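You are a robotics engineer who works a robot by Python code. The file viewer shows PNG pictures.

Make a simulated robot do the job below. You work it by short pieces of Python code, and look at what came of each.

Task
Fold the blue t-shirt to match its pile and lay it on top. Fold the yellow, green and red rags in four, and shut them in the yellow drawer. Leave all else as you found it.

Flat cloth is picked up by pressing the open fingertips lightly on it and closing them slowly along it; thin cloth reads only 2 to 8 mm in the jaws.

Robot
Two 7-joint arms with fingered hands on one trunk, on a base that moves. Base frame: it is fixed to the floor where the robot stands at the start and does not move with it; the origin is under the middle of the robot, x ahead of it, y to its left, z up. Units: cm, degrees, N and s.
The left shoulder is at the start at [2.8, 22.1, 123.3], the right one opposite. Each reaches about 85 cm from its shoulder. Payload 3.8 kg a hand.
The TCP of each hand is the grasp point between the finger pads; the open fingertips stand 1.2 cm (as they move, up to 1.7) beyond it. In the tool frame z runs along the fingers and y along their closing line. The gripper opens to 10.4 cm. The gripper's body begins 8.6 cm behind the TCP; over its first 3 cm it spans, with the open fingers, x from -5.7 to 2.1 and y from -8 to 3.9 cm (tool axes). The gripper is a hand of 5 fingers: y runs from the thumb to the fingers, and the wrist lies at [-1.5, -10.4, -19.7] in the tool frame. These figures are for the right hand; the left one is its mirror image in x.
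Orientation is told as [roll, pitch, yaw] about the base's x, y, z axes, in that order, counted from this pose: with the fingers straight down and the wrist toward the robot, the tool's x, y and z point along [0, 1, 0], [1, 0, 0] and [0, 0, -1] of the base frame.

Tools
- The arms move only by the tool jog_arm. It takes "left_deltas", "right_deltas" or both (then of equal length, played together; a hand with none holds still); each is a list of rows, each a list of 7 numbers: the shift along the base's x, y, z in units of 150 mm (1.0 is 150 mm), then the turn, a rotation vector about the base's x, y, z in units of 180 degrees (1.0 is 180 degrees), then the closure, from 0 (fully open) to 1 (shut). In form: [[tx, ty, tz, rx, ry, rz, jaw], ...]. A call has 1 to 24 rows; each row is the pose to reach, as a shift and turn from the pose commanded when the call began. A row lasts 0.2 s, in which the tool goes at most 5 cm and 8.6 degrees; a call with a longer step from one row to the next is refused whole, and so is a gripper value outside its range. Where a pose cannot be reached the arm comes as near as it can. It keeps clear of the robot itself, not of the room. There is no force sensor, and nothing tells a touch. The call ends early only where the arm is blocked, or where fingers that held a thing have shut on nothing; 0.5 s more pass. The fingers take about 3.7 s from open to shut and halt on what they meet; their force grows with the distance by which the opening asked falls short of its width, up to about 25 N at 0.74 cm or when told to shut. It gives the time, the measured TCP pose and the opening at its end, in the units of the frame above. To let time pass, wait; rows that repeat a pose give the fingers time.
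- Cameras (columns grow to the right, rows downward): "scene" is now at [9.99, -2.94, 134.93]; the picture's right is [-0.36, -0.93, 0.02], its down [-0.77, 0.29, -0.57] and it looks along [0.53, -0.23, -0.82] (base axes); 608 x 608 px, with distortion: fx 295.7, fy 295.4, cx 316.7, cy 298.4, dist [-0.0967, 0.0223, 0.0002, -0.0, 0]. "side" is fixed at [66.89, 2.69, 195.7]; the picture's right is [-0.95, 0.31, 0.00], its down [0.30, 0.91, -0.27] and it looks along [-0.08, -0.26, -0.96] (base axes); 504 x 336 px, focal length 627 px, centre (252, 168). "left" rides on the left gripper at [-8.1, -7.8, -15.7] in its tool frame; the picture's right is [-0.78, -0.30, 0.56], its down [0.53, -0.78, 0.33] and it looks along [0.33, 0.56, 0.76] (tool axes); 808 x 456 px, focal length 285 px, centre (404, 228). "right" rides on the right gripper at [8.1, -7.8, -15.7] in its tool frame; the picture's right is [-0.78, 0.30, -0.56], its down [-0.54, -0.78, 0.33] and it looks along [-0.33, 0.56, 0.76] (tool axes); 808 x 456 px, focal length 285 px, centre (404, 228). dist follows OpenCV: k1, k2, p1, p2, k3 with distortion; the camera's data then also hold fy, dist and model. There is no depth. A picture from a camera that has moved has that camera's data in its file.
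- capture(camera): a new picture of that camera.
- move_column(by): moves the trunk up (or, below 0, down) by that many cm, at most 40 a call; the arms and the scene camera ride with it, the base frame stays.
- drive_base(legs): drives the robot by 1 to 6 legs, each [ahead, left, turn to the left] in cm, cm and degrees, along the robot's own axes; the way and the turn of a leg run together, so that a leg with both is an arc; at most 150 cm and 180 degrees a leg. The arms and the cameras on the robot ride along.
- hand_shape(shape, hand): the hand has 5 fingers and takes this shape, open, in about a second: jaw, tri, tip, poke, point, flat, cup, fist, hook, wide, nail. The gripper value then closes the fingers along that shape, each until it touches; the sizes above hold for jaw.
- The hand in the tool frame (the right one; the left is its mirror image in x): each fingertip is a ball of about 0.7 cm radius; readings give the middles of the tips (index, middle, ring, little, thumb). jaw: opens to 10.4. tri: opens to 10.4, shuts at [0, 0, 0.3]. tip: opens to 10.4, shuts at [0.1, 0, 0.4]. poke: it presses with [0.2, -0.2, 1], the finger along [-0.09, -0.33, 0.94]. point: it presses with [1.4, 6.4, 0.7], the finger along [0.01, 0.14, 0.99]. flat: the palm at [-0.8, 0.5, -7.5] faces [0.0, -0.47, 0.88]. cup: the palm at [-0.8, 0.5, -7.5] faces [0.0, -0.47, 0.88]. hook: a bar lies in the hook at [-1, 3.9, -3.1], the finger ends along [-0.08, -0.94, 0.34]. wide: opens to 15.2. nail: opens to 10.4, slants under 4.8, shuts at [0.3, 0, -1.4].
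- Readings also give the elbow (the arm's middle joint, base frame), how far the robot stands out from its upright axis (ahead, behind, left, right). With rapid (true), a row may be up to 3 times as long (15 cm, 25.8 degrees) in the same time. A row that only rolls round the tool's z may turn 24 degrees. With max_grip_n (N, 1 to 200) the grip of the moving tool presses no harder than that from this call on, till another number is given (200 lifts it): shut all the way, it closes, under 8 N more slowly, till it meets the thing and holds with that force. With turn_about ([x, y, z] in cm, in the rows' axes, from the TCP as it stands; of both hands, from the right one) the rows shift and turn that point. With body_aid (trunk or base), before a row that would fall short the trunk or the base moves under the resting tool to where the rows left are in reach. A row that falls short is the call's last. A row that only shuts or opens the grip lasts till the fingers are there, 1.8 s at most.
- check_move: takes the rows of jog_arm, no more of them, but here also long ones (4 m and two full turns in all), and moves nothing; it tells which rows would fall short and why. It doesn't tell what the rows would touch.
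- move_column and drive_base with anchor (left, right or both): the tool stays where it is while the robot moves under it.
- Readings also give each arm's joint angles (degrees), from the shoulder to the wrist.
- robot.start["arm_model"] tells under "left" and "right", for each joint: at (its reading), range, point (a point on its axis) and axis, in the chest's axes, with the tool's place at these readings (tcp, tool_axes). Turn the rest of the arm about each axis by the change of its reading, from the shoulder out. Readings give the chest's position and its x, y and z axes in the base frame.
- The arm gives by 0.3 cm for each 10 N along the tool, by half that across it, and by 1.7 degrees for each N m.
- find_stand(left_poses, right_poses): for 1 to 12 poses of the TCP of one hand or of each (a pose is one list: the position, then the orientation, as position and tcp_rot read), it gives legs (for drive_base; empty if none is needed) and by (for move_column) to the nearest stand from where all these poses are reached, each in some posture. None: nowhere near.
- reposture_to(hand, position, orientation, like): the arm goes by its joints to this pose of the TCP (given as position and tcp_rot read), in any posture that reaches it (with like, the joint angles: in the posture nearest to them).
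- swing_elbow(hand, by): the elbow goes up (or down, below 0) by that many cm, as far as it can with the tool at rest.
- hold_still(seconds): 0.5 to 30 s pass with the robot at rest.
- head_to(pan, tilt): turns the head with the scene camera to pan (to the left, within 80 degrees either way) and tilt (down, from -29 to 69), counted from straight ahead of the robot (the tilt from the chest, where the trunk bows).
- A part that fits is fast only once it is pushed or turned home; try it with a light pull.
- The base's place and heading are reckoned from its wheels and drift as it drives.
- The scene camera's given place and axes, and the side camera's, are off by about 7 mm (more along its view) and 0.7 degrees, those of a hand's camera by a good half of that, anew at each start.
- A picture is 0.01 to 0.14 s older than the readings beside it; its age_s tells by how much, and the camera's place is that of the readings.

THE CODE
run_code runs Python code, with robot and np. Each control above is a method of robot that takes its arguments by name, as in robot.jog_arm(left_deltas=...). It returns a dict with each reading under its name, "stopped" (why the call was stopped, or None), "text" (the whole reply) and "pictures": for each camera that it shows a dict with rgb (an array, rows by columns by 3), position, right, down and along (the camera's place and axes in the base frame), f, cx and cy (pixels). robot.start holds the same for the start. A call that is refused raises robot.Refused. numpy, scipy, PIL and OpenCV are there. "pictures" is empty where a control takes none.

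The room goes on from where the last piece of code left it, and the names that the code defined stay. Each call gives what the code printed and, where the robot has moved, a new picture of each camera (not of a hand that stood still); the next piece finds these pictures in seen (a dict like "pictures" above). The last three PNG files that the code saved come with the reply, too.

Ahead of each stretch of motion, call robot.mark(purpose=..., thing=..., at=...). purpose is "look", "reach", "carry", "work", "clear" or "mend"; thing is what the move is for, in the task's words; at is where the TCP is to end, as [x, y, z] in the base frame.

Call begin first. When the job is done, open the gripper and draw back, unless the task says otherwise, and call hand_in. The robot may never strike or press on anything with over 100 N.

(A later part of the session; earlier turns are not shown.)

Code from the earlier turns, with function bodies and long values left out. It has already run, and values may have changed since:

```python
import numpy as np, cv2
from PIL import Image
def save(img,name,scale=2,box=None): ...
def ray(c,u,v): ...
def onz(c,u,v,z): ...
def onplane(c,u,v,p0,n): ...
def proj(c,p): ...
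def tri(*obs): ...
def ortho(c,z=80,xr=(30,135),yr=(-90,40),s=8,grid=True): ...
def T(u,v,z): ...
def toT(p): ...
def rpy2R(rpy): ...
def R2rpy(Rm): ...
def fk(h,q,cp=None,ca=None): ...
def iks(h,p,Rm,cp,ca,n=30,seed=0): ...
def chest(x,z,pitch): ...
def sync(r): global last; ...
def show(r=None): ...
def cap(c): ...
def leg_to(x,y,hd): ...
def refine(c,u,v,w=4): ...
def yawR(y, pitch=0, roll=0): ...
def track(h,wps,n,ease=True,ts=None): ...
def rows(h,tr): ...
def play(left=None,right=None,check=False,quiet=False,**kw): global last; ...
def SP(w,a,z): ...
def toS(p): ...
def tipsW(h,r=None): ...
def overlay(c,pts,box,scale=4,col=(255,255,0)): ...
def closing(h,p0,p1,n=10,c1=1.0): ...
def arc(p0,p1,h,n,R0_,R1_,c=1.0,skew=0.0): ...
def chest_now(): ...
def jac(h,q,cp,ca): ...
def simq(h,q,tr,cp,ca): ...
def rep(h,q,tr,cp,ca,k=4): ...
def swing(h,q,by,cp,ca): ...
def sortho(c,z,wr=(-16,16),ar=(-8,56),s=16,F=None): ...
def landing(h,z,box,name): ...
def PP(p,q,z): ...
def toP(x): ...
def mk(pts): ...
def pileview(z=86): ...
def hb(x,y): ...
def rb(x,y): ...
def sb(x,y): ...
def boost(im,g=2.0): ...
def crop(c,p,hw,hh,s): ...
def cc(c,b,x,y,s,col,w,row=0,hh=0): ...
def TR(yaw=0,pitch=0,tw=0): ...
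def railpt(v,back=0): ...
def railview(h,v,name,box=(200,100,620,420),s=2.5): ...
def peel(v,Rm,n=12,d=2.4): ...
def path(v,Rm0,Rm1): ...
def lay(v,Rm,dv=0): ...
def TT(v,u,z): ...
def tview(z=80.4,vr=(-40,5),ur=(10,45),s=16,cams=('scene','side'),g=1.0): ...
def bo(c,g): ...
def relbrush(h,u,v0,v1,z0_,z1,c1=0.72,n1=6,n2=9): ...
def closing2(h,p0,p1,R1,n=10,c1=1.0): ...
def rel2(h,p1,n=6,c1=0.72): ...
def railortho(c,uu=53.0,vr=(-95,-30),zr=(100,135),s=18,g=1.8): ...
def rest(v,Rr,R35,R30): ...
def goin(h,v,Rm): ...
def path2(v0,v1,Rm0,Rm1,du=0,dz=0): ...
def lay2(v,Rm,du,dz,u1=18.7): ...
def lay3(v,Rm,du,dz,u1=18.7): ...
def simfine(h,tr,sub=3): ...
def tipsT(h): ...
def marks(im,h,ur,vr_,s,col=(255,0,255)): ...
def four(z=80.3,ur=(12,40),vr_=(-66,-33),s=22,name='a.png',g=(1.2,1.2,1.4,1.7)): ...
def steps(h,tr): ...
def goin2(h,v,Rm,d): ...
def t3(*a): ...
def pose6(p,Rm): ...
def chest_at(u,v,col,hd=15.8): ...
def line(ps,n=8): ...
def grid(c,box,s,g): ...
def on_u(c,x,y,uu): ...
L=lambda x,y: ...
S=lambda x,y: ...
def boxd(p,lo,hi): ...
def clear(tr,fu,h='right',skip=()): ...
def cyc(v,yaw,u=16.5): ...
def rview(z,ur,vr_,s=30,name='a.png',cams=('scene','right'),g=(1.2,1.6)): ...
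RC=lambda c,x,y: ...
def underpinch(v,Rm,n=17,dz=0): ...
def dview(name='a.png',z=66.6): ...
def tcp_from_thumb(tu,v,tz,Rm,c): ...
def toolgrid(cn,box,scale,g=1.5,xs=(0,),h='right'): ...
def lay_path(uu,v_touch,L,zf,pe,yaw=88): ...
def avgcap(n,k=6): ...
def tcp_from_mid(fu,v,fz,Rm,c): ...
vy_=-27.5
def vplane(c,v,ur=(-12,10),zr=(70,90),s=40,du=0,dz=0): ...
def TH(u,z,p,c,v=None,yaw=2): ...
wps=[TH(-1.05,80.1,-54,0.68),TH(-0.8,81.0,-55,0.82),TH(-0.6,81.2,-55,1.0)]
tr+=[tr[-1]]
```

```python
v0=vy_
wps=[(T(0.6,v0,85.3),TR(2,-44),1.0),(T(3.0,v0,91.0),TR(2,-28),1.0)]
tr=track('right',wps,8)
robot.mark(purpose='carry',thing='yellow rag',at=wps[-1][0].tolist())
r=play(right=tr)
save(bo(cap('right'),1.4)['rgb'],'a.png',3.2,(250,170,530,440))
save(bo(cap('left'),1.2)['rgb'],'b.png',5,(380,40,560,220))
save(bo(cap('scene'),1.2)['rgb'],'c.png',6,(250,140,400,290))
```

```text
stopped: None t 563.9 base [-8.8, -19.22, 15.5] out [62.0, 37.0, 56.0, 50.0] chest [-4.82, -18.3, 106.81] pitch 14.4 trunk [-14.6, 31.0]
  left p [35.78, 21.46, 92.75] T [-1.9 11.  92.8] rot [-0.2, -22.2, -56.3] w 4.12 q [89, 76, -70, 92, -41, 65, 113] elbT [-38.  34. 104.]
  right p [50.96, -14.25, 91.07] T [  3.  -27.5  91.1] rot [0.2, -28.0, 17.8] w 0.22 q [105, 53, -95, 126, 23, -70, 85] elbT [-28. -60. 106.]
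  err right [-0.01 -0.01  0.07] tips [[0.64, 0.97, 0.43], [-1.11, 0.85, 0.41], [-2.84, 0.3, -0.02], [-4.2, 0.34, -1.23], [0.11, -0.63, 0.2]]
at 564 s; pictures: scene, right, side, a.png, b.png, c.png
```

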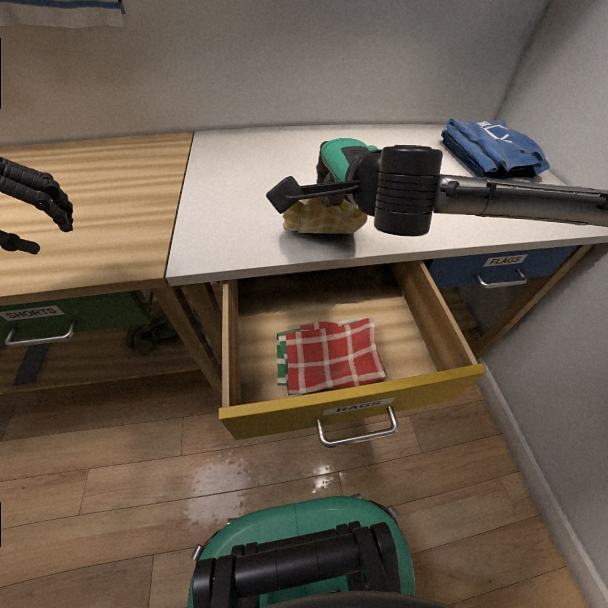

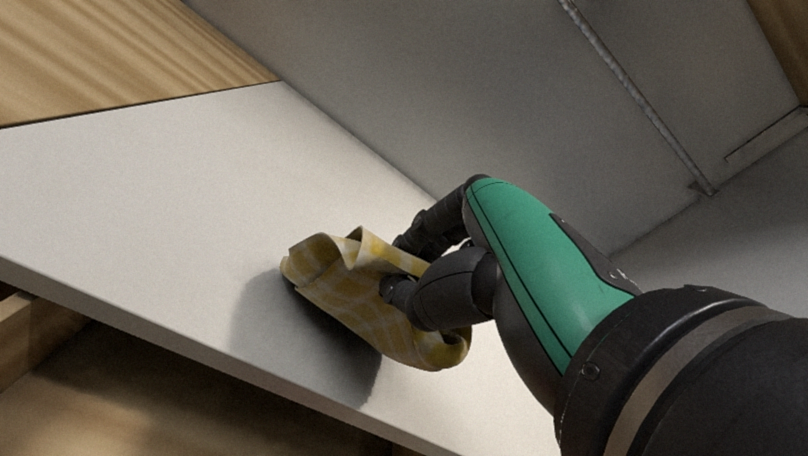

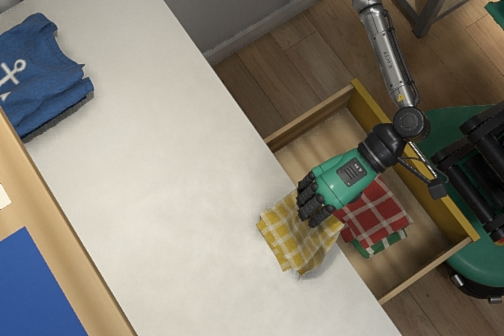

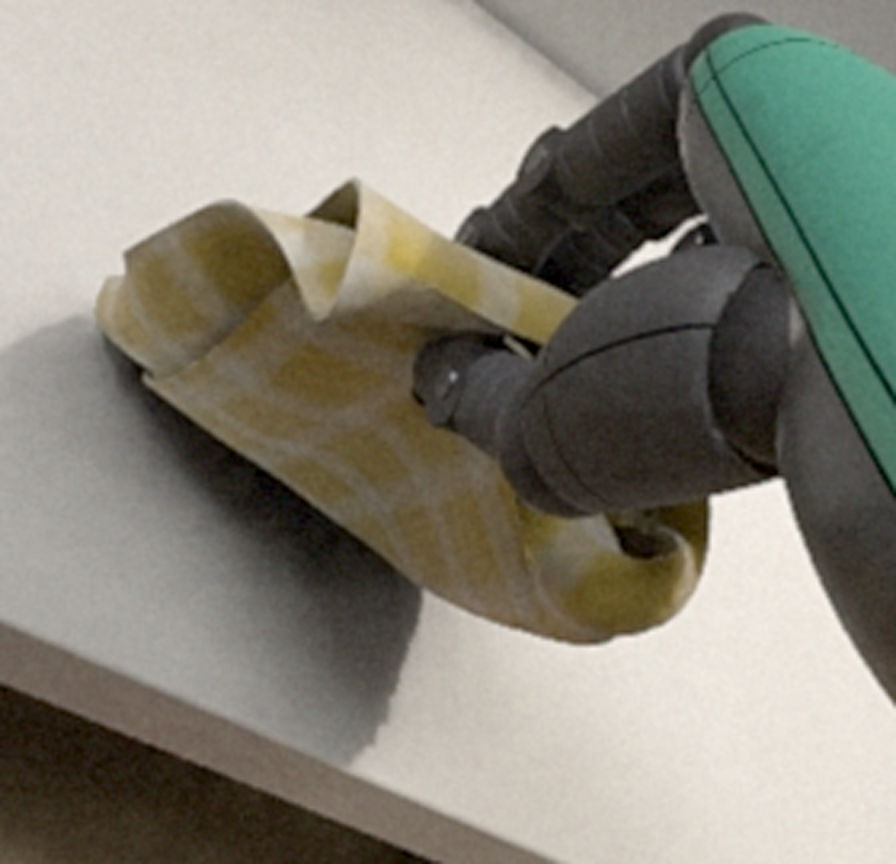

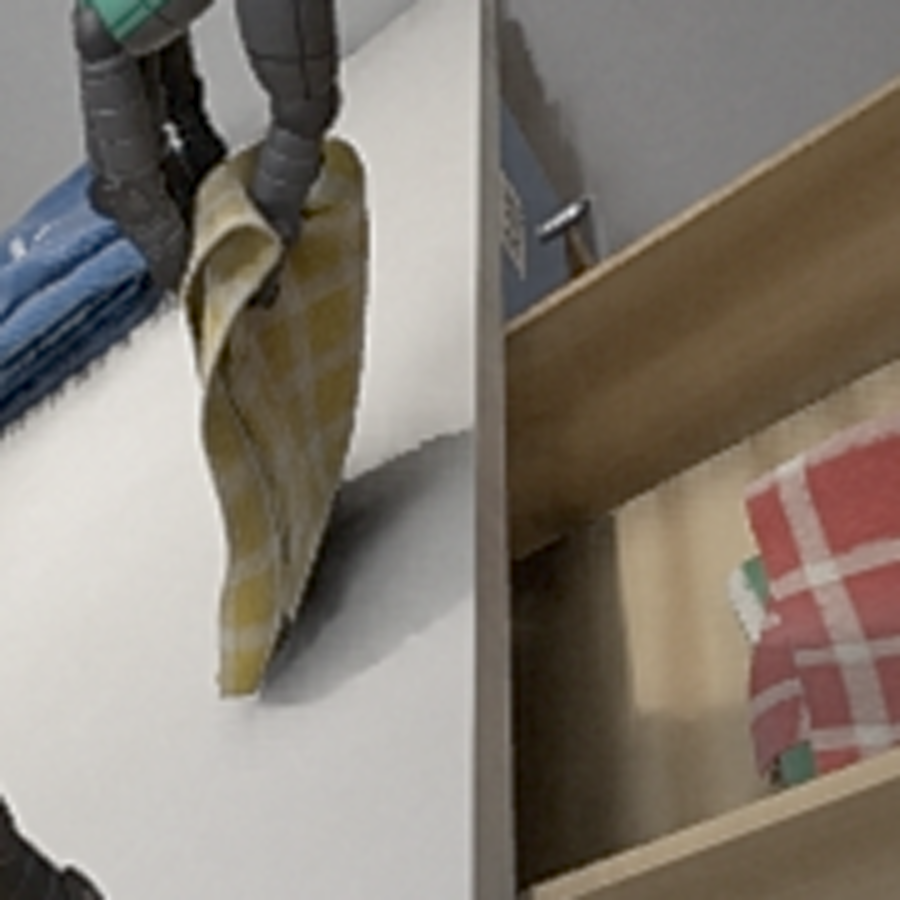

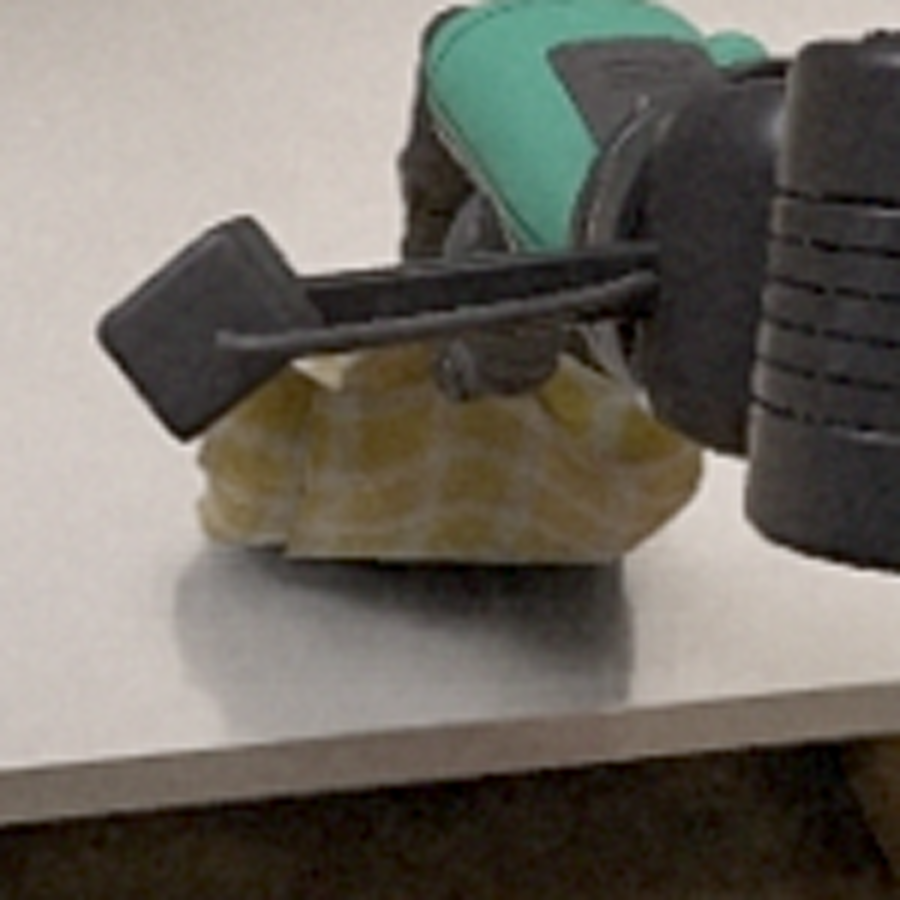

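```python
wps=[(T(2.0,-26.8,98.0),TR(12,-18),1.0),(T(-6.5,-22.5,97.5),TR(50,-5),1.0),(T(-11.3,-18.6,92),TR(83,2),1.0),(T(-11.6,-18.2,87.8),TR(88,3),1.0)]
tr=track('right',wps,20)
print(steps('right',tr))
play(right=tr,check=True)
robot.mark(purpose='carry',thing='yellow rag',at=wps[-1][0].tolist())
r=play(right=tr)
save(bo(cap('right'),1.5)['rgb'],'a.png',3.2,(220,170,530,456))
save(bo(cap('left'),1.4)['rgb'],'b.png',4,(460,10,720,260))
save(bo(cap('scene'),1.4)['rgb'],'c.png',4.5,(215,220,435,430))
```

```text
(np.float64(2.24), np.float64(5.94))
every row is in reach
right fingertips at the last pose, as now bent (base frame): [[33.5, -8.6, 87.4], [35.3, -8.3, 87.4], [37.0, -8.4, 87.9], [38.3, -7.9, 89.0], [34.4, -9.9, 87.7]]
stopped: None t 568.3 base [-8.8, -19.22, 15.5] out [60.0, 37.0, 56.0, 47.0] chest [-4.77, -18.27, 106.73] pitch 14.4 trunk [-14.6, 31.0]
  left p [35.79, 21.46, 92.75] T [-1.9 11.  92.8] rot [-0.2, -22.2, -56.3] w 4.12 q [89, 76, -70, 92, -41, 66, 114] elbT [-38.  34. 104.]
  right p [34.39, -9.36, 87.87] T [-11.6 -18.3  87.9] rot [0.1, 3.0, 104.0] w 0.22 q [106, 45, -88, 114, 105, -61, -23] elbT [-25. -57. 106.]
  err right [-0.   -0.09  0.07] tips [[0.64, 0.97, 0.43], [-1.11, 0.85, 0.41], [-2.84, 0.3, -0.02], [-4.2, 0.34, -1.23], [0.22, -0.56, 0.19]]
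at 569 s; pictures: scene, right, side, a.png, b.png, c.png
```

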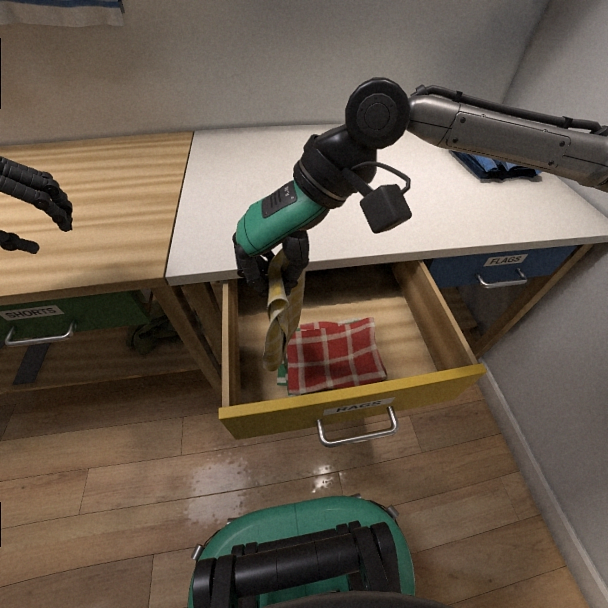

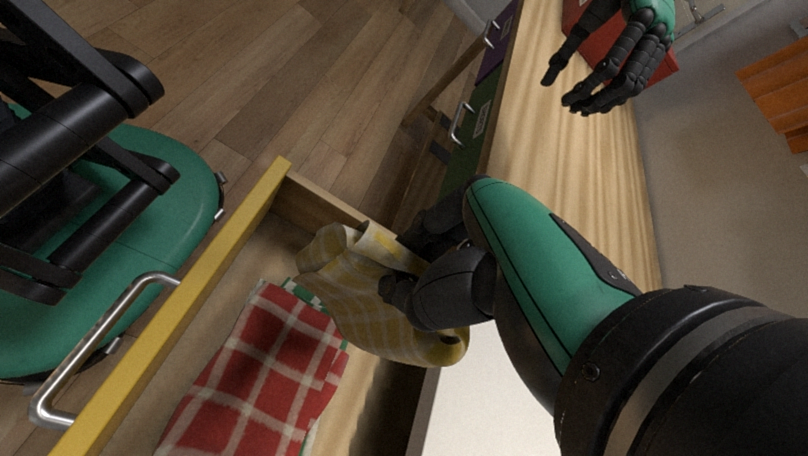

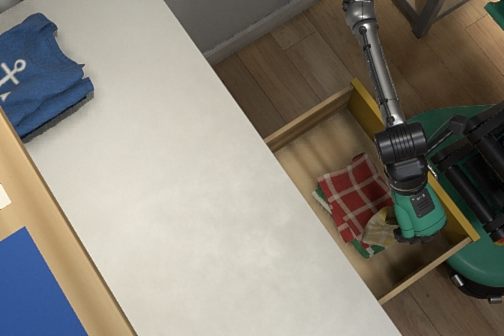

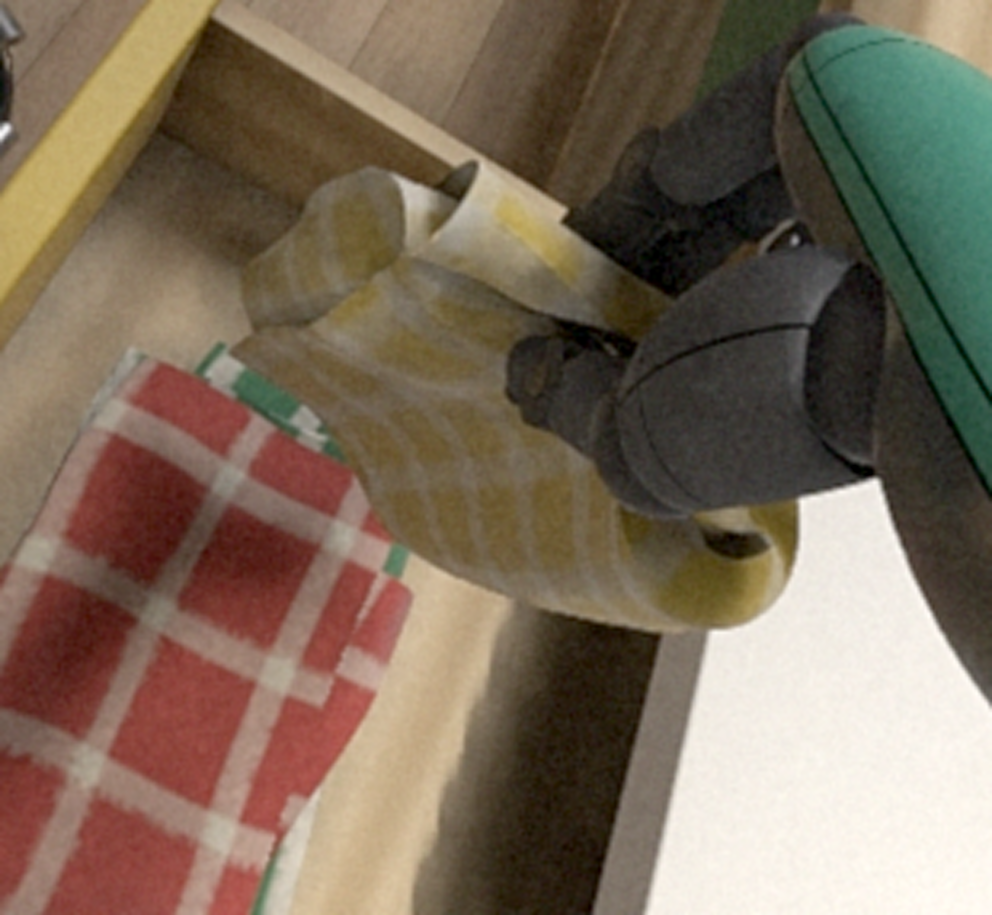

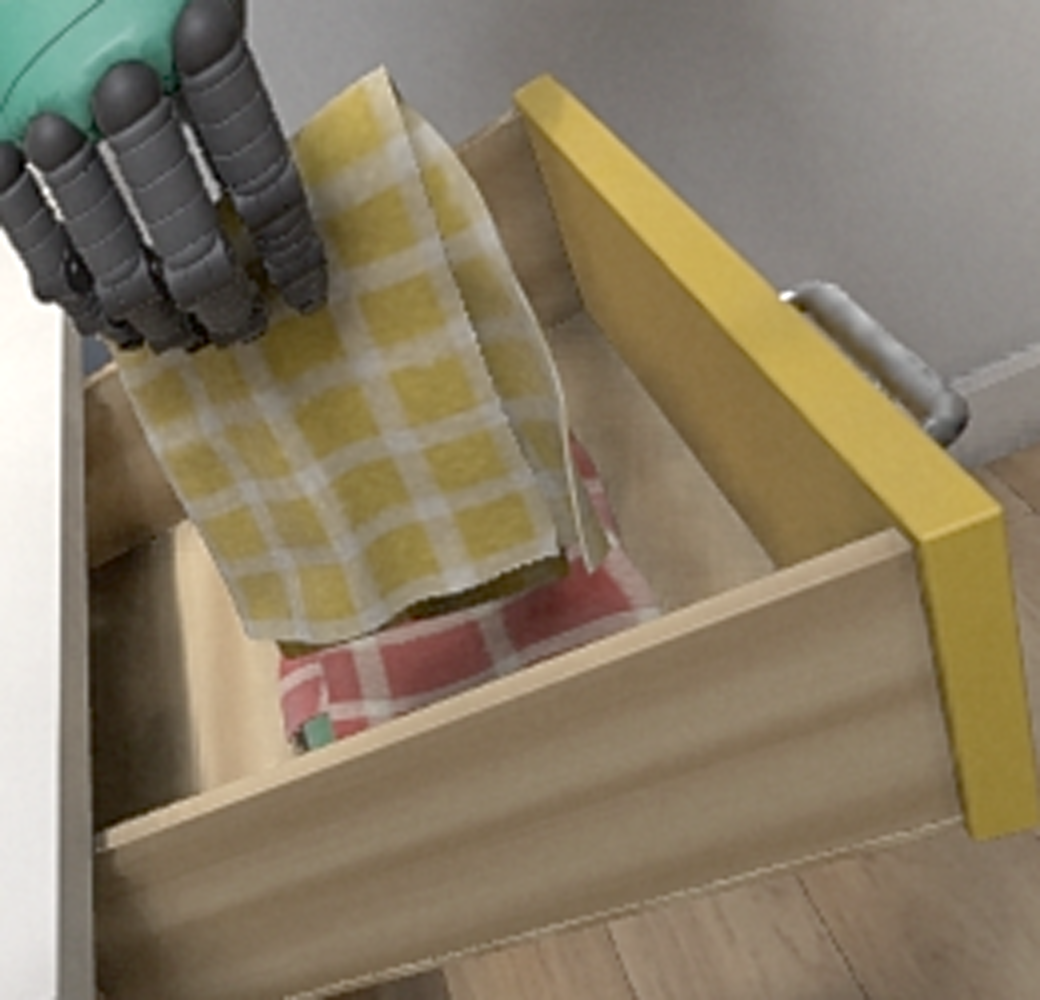

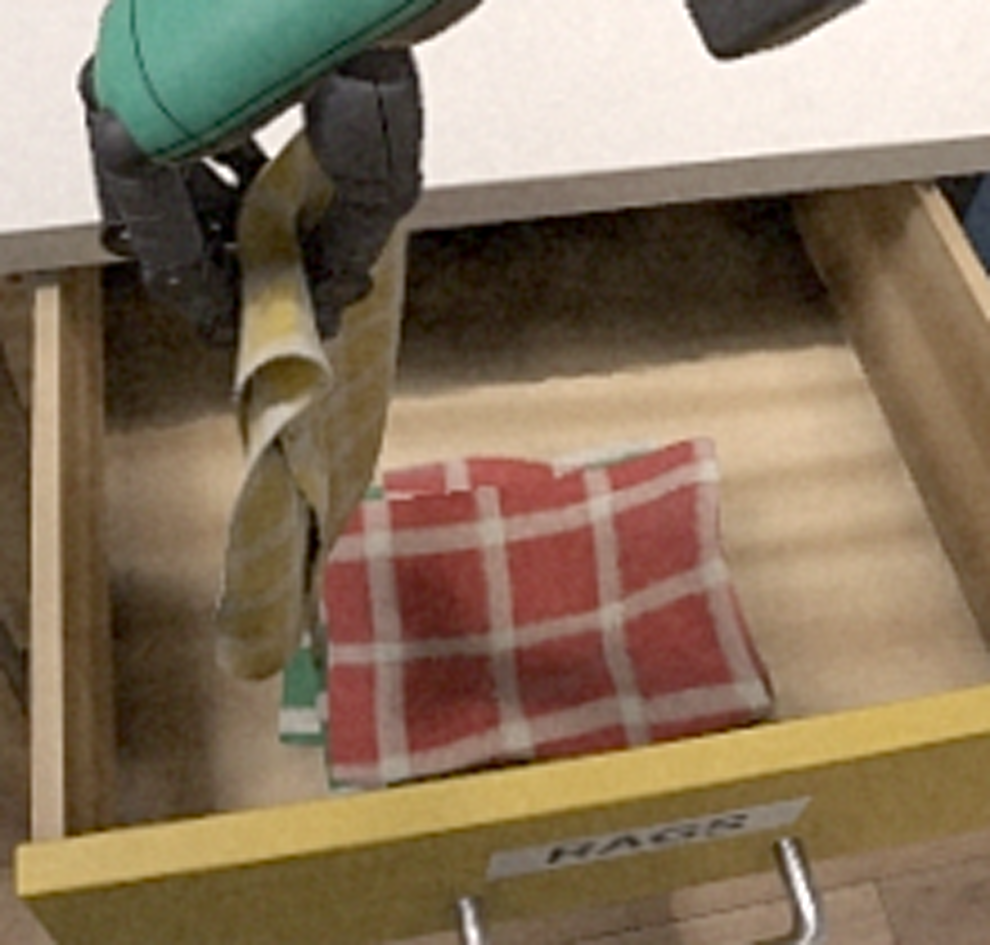

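```python
cs,cr,cl,cd=cap('scene'),cap('right'),cap('left'),cap('side')
L=lambda x,y:(cl,460+x/4,10+y/4); S=lambda x,y:(cs,215+x/4.5,220+y/4.5); R_=lambda x,y:RC(cr,220+x/3.2,170+y/3.2)
for n,o in [('lower near',(L(568,575),S(318,665),R_(232,348))),('inner near',(L(592,570),S(250,678))),('top near',(L(383,68),S(240,385),R_(475,163))),
            ('red near-left',(S(332,780),R_(155,362),(cd,305+972/9,145+690/9))),('red far-right',(S(712,438),(cd,305+110/9,145+298/9))),('red near-right',(S(765,700),(cd,305+545/9,145+72/9))),
            ('red mid cross',(S(510,640),(cd,305+595/9,145+545/9),R_(155,612))),('red mid cross2',(S(610,615),(cd,305+465/9,145+380/9),R_(85,765)))]:
    p,e=tri(*o); print(n,toT(p).round(1),e)
for v in (-18,-19.5): 
    o,d=ray(*L(250,635)); a=toT(o); b=toT(o+d)-a; print('far bottom',(a+b*(v-a[1])/b[1]).round(1))
```

```text
lower near [-15.8 -18.1  73.3] [0.08, 0.39, 0.38]
inner near [-16.6 -16.   74.6] [0.34, 0.34]
top near [-16.3 -17.5  91.6] [0.63, 0.82, 0.37]
red near-left [-17.8 -17.8  67.5] [0.69, 1.05, 1.0]
red far-right [ -6.8 -35.7  70.4] [0.48, 0.48]
red near-right [-18.6 -34.6  69.8] [0.48, 0.48]
red mid cross [-13.2 -25.5  67.5] [0.83, 0.87, 0.48]
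red mid cross2 [-13.  -30.   67.9] [0.57, 0.56, 0.37]
far bottom [ -5.9 -18.   76.7]
far bottom [ -5.6 -19.5  75.6]
at 569 s; pictures: none, as the robot has not moved
```

```python
uu=-12.4
wps=[(T(uu,-17.0,82.4),TR(88,2),1.0),(T(uu,-19.4,80.4),TR(88,-3),1.0),(T(uu,-24.2,77.3),TR(88,-11),1.0),(T(uu,-28.1,74.2),TR(88,-19),1.0),(T(uu,-30.5,71.6),TR(88,-25),1.0)]
tr=track('right',wps,20)
print(steps('right',tr)); print(clear(tr,-21.9,skip=('floor',))[-4:])
play(right=tr,check=True)
robot.mark(purpose='carry',thing='yellow rag',at=wps[-1][0].tolist())
r=play(right=tr)
save(bo(cap('right'),1.8)['rgb'],'a.png',3.0,(200,100,530,420))
save(bo(cap('left'),1.4)['rgb'],'b.png',5,(480,60,680,240))
save(bo(cap('scene'),1.4)['rgb'],'c.png',5.5,(250,280,430,420))
```

```text
(np.float64(1.58), np.float64(2.21))
[(np.float64(5.5), 'front', 12), (np.float64(4.4), 'front', 12), (np.float64(3.5), 'front', 12), (np.float64(2.7), 'front', 12)]
every row is in reach
right fingertips at the last pose, as now bent (base frame): [[36.1, -20.6, 71.7], [37.9, -20.2, 71.6], [39.6, -20.4, 71.8], [41.0, -20.5, 72.9], [36.8, -21.9, 71.2]]
stopped: None t 573.3 base [-8.8, -19.22, 15.6] out [60.0, 37.0, 56.0, 55.0] chest [-4.77, -18.28, 106.65] pitch 14.5 trunk [-14.6, 31.0]
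  left p [35.77, 21.45, 92.76] T [-1.9 11.  92.8] rot [-0.2, -22.2, -56.3] w 4.12 q [89, 76, -70, 92, -41, 66, 114] elbT [-38.  34. 104.]
  right p [37.0, -21.37, 71.69] T [-12.4 -30.6  71.7] rot [0.1, -24.9, 103.6] w 0.18 q [66, 69, -80, 104, 141, -46, -93] elbT [-37. -65.  98.]
  err right [ 0.03 -0.05  0.09] tips [[0.59, 0.9, 0.47], [-1.11, 0.85, 0.41], [-2.84, 0.3, -0.02], [-4.2, 0.34, -1.23], [0.22, -0.56, 0.19]]
at 574 s; pictures: scene, right, side, a.png, b.png, c.png
```

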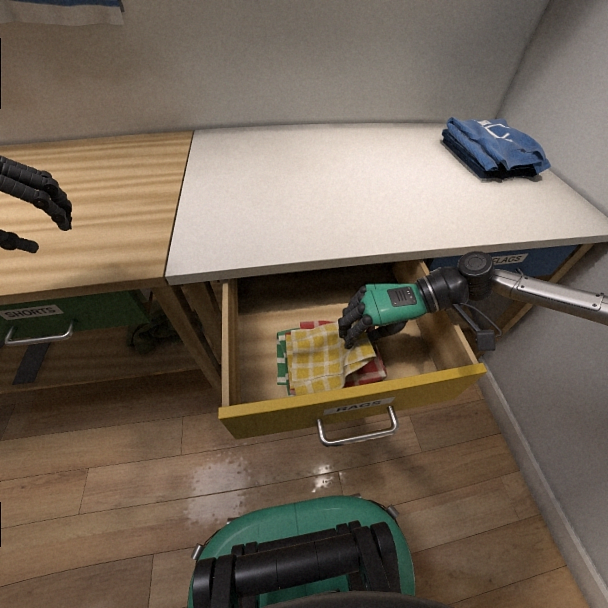

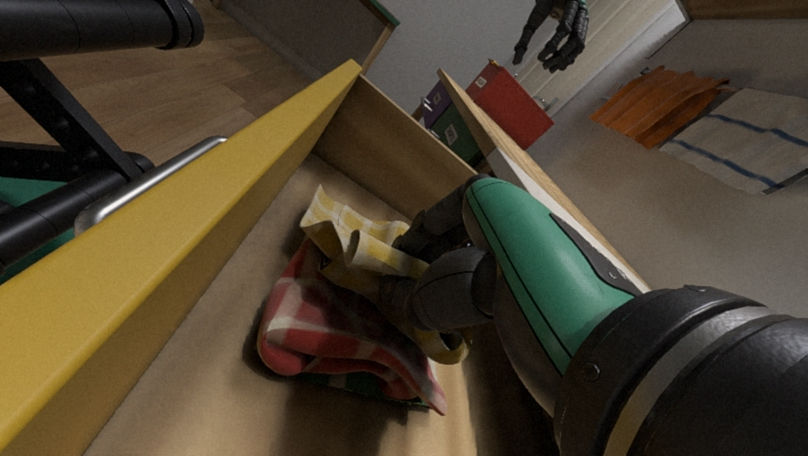

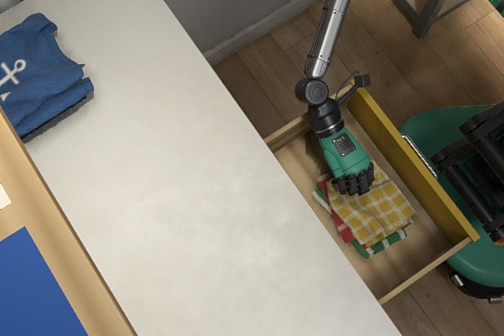

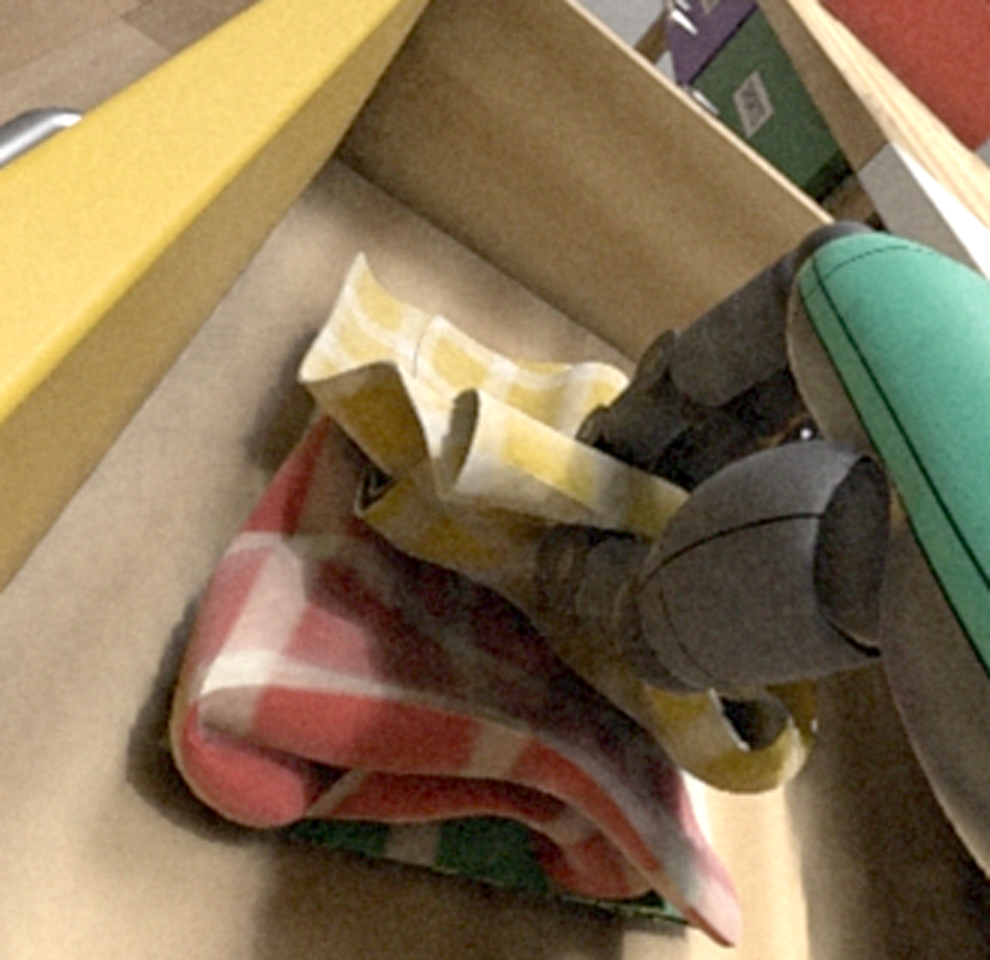

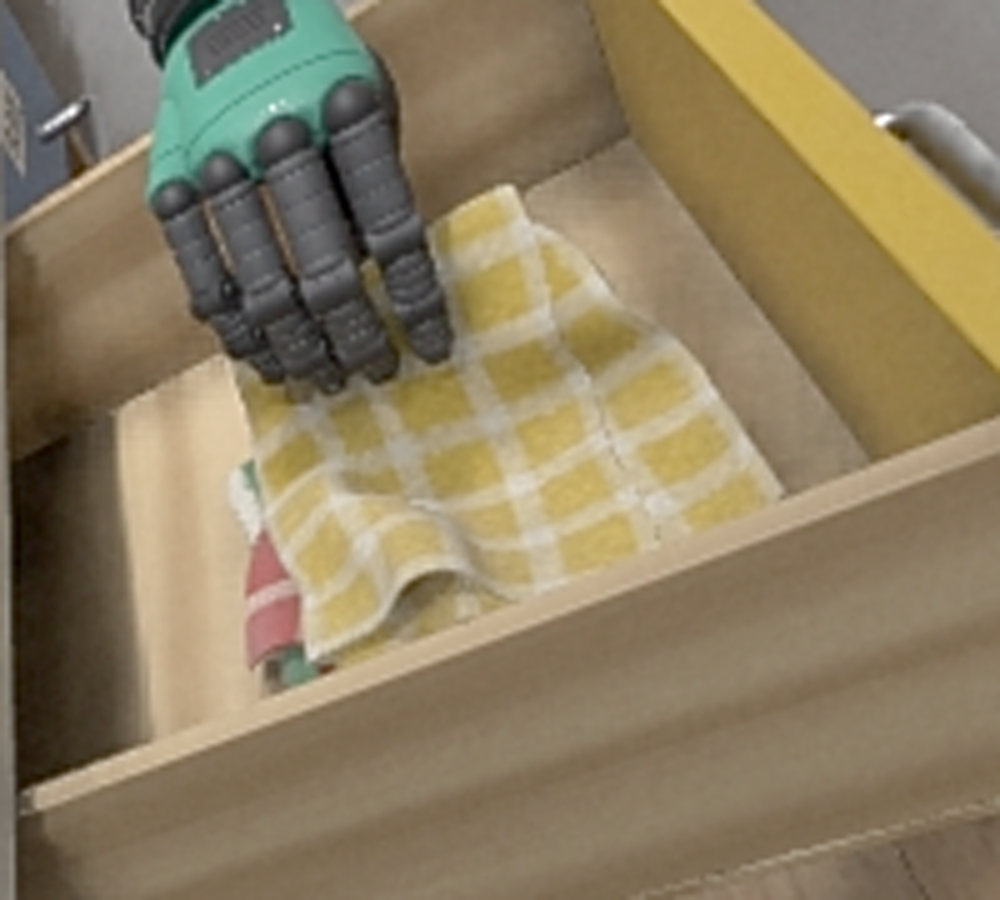

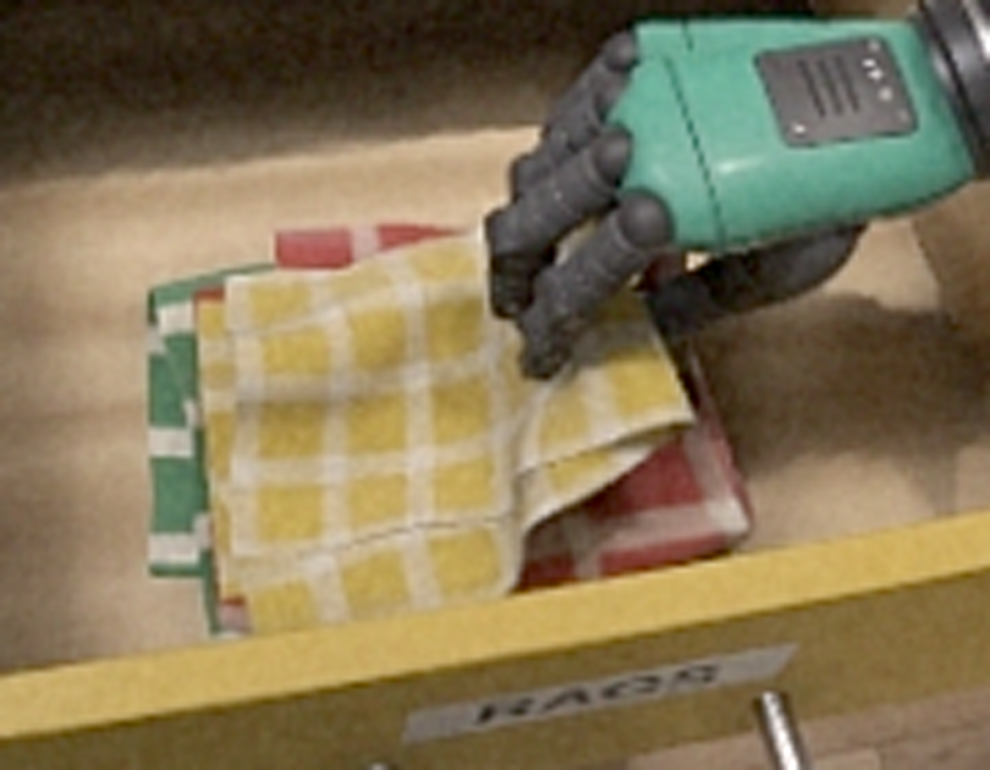

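```python
wps=[(T(uu,-30.9,72.0),TR(88,-25),0.8),(T(uu+0.1,-31.7,73.0),TR(88,-24),0.55),(T(uu+0.4,-33.6,74.3),TR(88,-20),0.42)]
tr=track('right',wps,13,ease=False,ts=[4,9,13])
print(steps('right',tr)); print(clear(tr,-21.9,skip=('floor',))[-4:])
robot.mark(purpose='clear',thing='yellow rag',at=wps[-1][0].tolist())
r=play(right=tr)
print(tipsT('right'))
save(bo(cap('right'),1.6)['rgb'],'a.png',3.0,(200,100,530,420))
save(bo(cap('left'),1.3)['rgb'],'b.png',5,(480,60,680,240))
save(bo(cap('scene'),1.3)['rgb'],'c.png',5.5,(250,280,430,420))
```

```text
(np.float64(0.71), np.float64(1.0))
[(np.float64(3.9), 'rw', 9), (np.float64(3.7), 'rw', 9), (np.float64(3.5), 'rw', 9), (np.float64(3.4), 'rw', 9)]
stopped: None t 576.7 base [-8.8, -19.22, 15.6] out [60.0, 37.0, 56.0, 56.0] chest [-4.77, -18.28, 106.67] pitch 14.5 trunk [-14.6, 31.0]
  left p [35.77, 21.45, 92.75] T [-1.9 11.  92.8] rot [-0.2, -22.2, -56.3] w 4.12 q [89, 76, -70, 92, -41, 66, 114] elbT [-38.  34. 104.]
  right p [38.21, -24.29, 74.39] T [-12.  -33.7  74.4] rot [-0.2, -20.1, 103.9] w 5.94 q [73, 74, -82, 106, 137, -50, -87] elbT [-38. -65. 100.]
  err right [ 0.01 -0.09  0.09] tips [[0.56, 3.75, 0.36], [-1.11, 3.68, 0.38], [-2.78, 3.78, 0.04], [-4.26, 4.01, -1.25], [-0.03, -3.79, 0.36]]
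[[-12.45, -30.03, 75.34], [-10.79, -30.14, 75.3], [-9.12, -30.22, 75.66], [-7.65, -30.5, 76.96], [-12.1, -37.13, 72.75]]
at 577 s; pictures: scene, right, side, a.png, b.png, c.png
```

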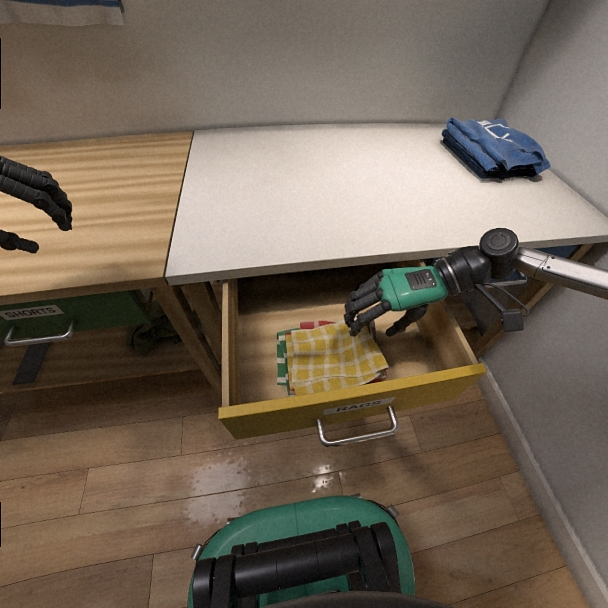

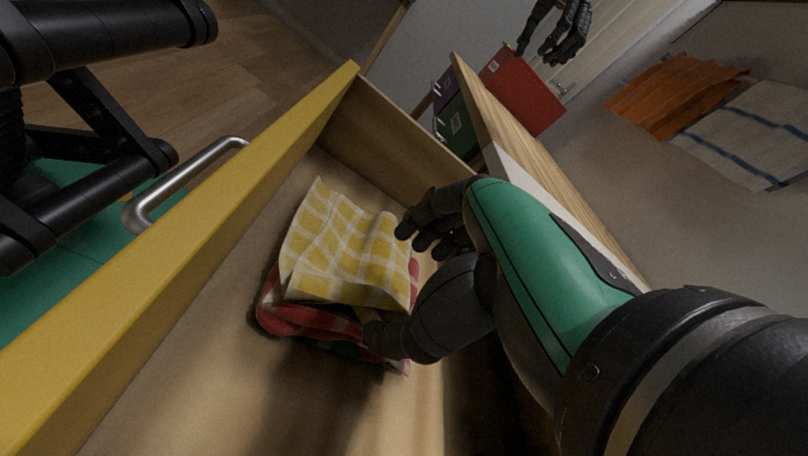

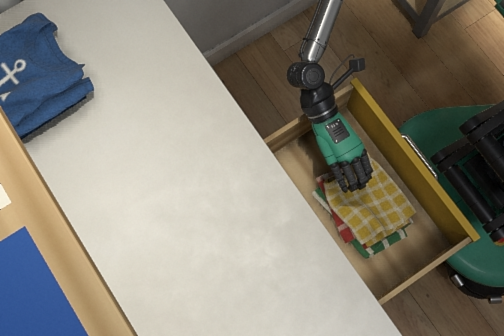

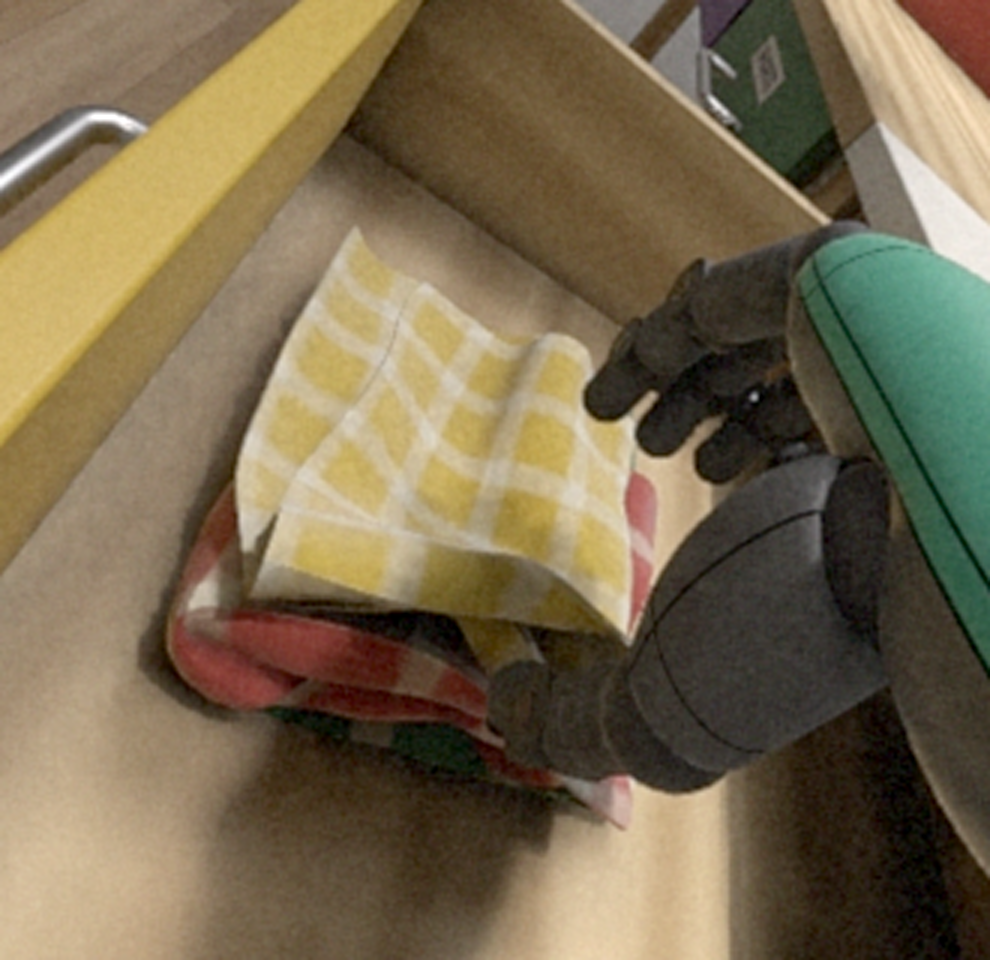

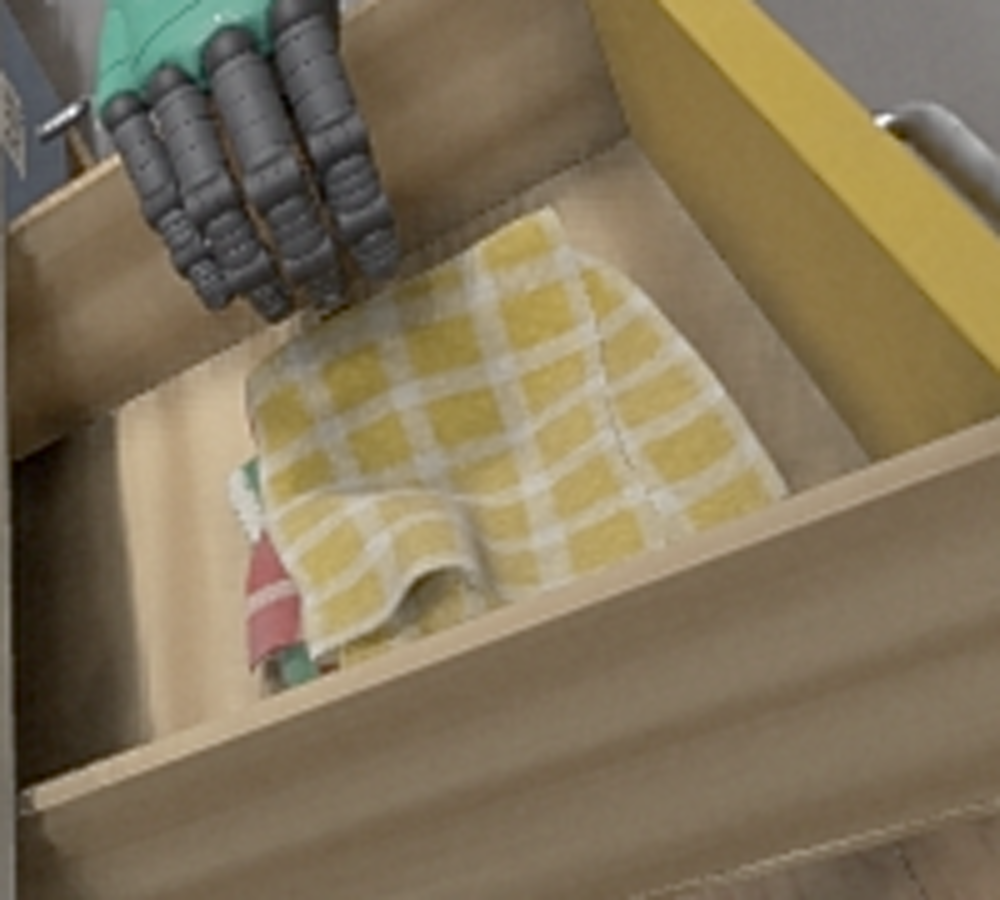

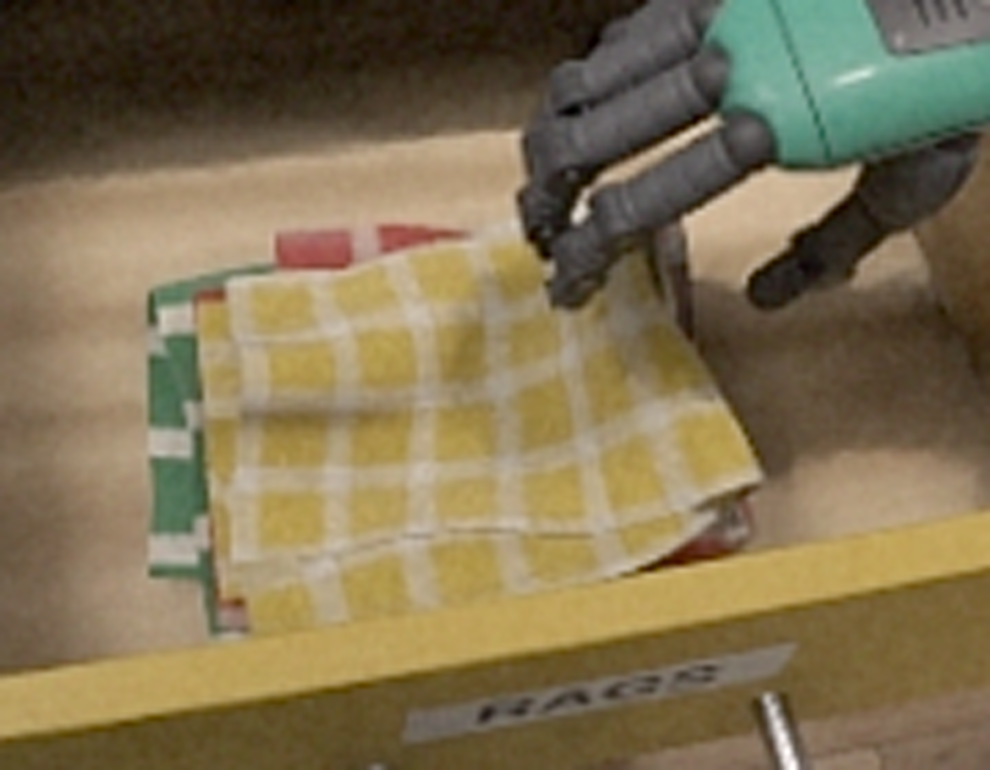

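```python
cs,cr,cl,cd=avgcap('scene'),avgcap('right'),avgcap('left'),avgcap('side')
L=lambda x,y:(cl,480+x/5,60+y/5); S=lambda x,y:(cs,250+x/5.5,280+y/5.5); R_=lambda x,y:RC(cr,200+x/3,100+y/3)
for n,o in [('top near-right',(L(552,208),S(762,482),R_(282,565))),('top far-left',(L(308,655),S(226,278))),('top near-left',(S(232,570),R_(425,283))),
            ('ridge left',(L(440,565),S(240,375),R_(555,335))),('ridge right',(L(400,335),S(640,385),R_(425,548)))]:
    p,e=tri(*o); print(n,toT(p).round(1),e)
save(bo(cd,1.4)['rgb'],'a.png',9,(305,145,425,265))
save(bo(cr,1.9)['rgb'],'b.png',5,(240,165,440,390))
dview('c.png',69.0)
```

```text
top near-right [-17.7 -35.7  71.4] [0.21, 0.35, 0.46]
top far-left [ -6.5 -20.2  69. ] [0.28, 0.28]
top near-left [-16.  -19.1  67.1] [0.52, 0.52]
ridge left [-11.  -20.5  70. ] [0.4, 0.43, 0.28]
ridge right [-13.3 -33.   70.7] [1.24, 0.49, 0.76]
at 577 s; pictures: a.png, b.png, c.png
```

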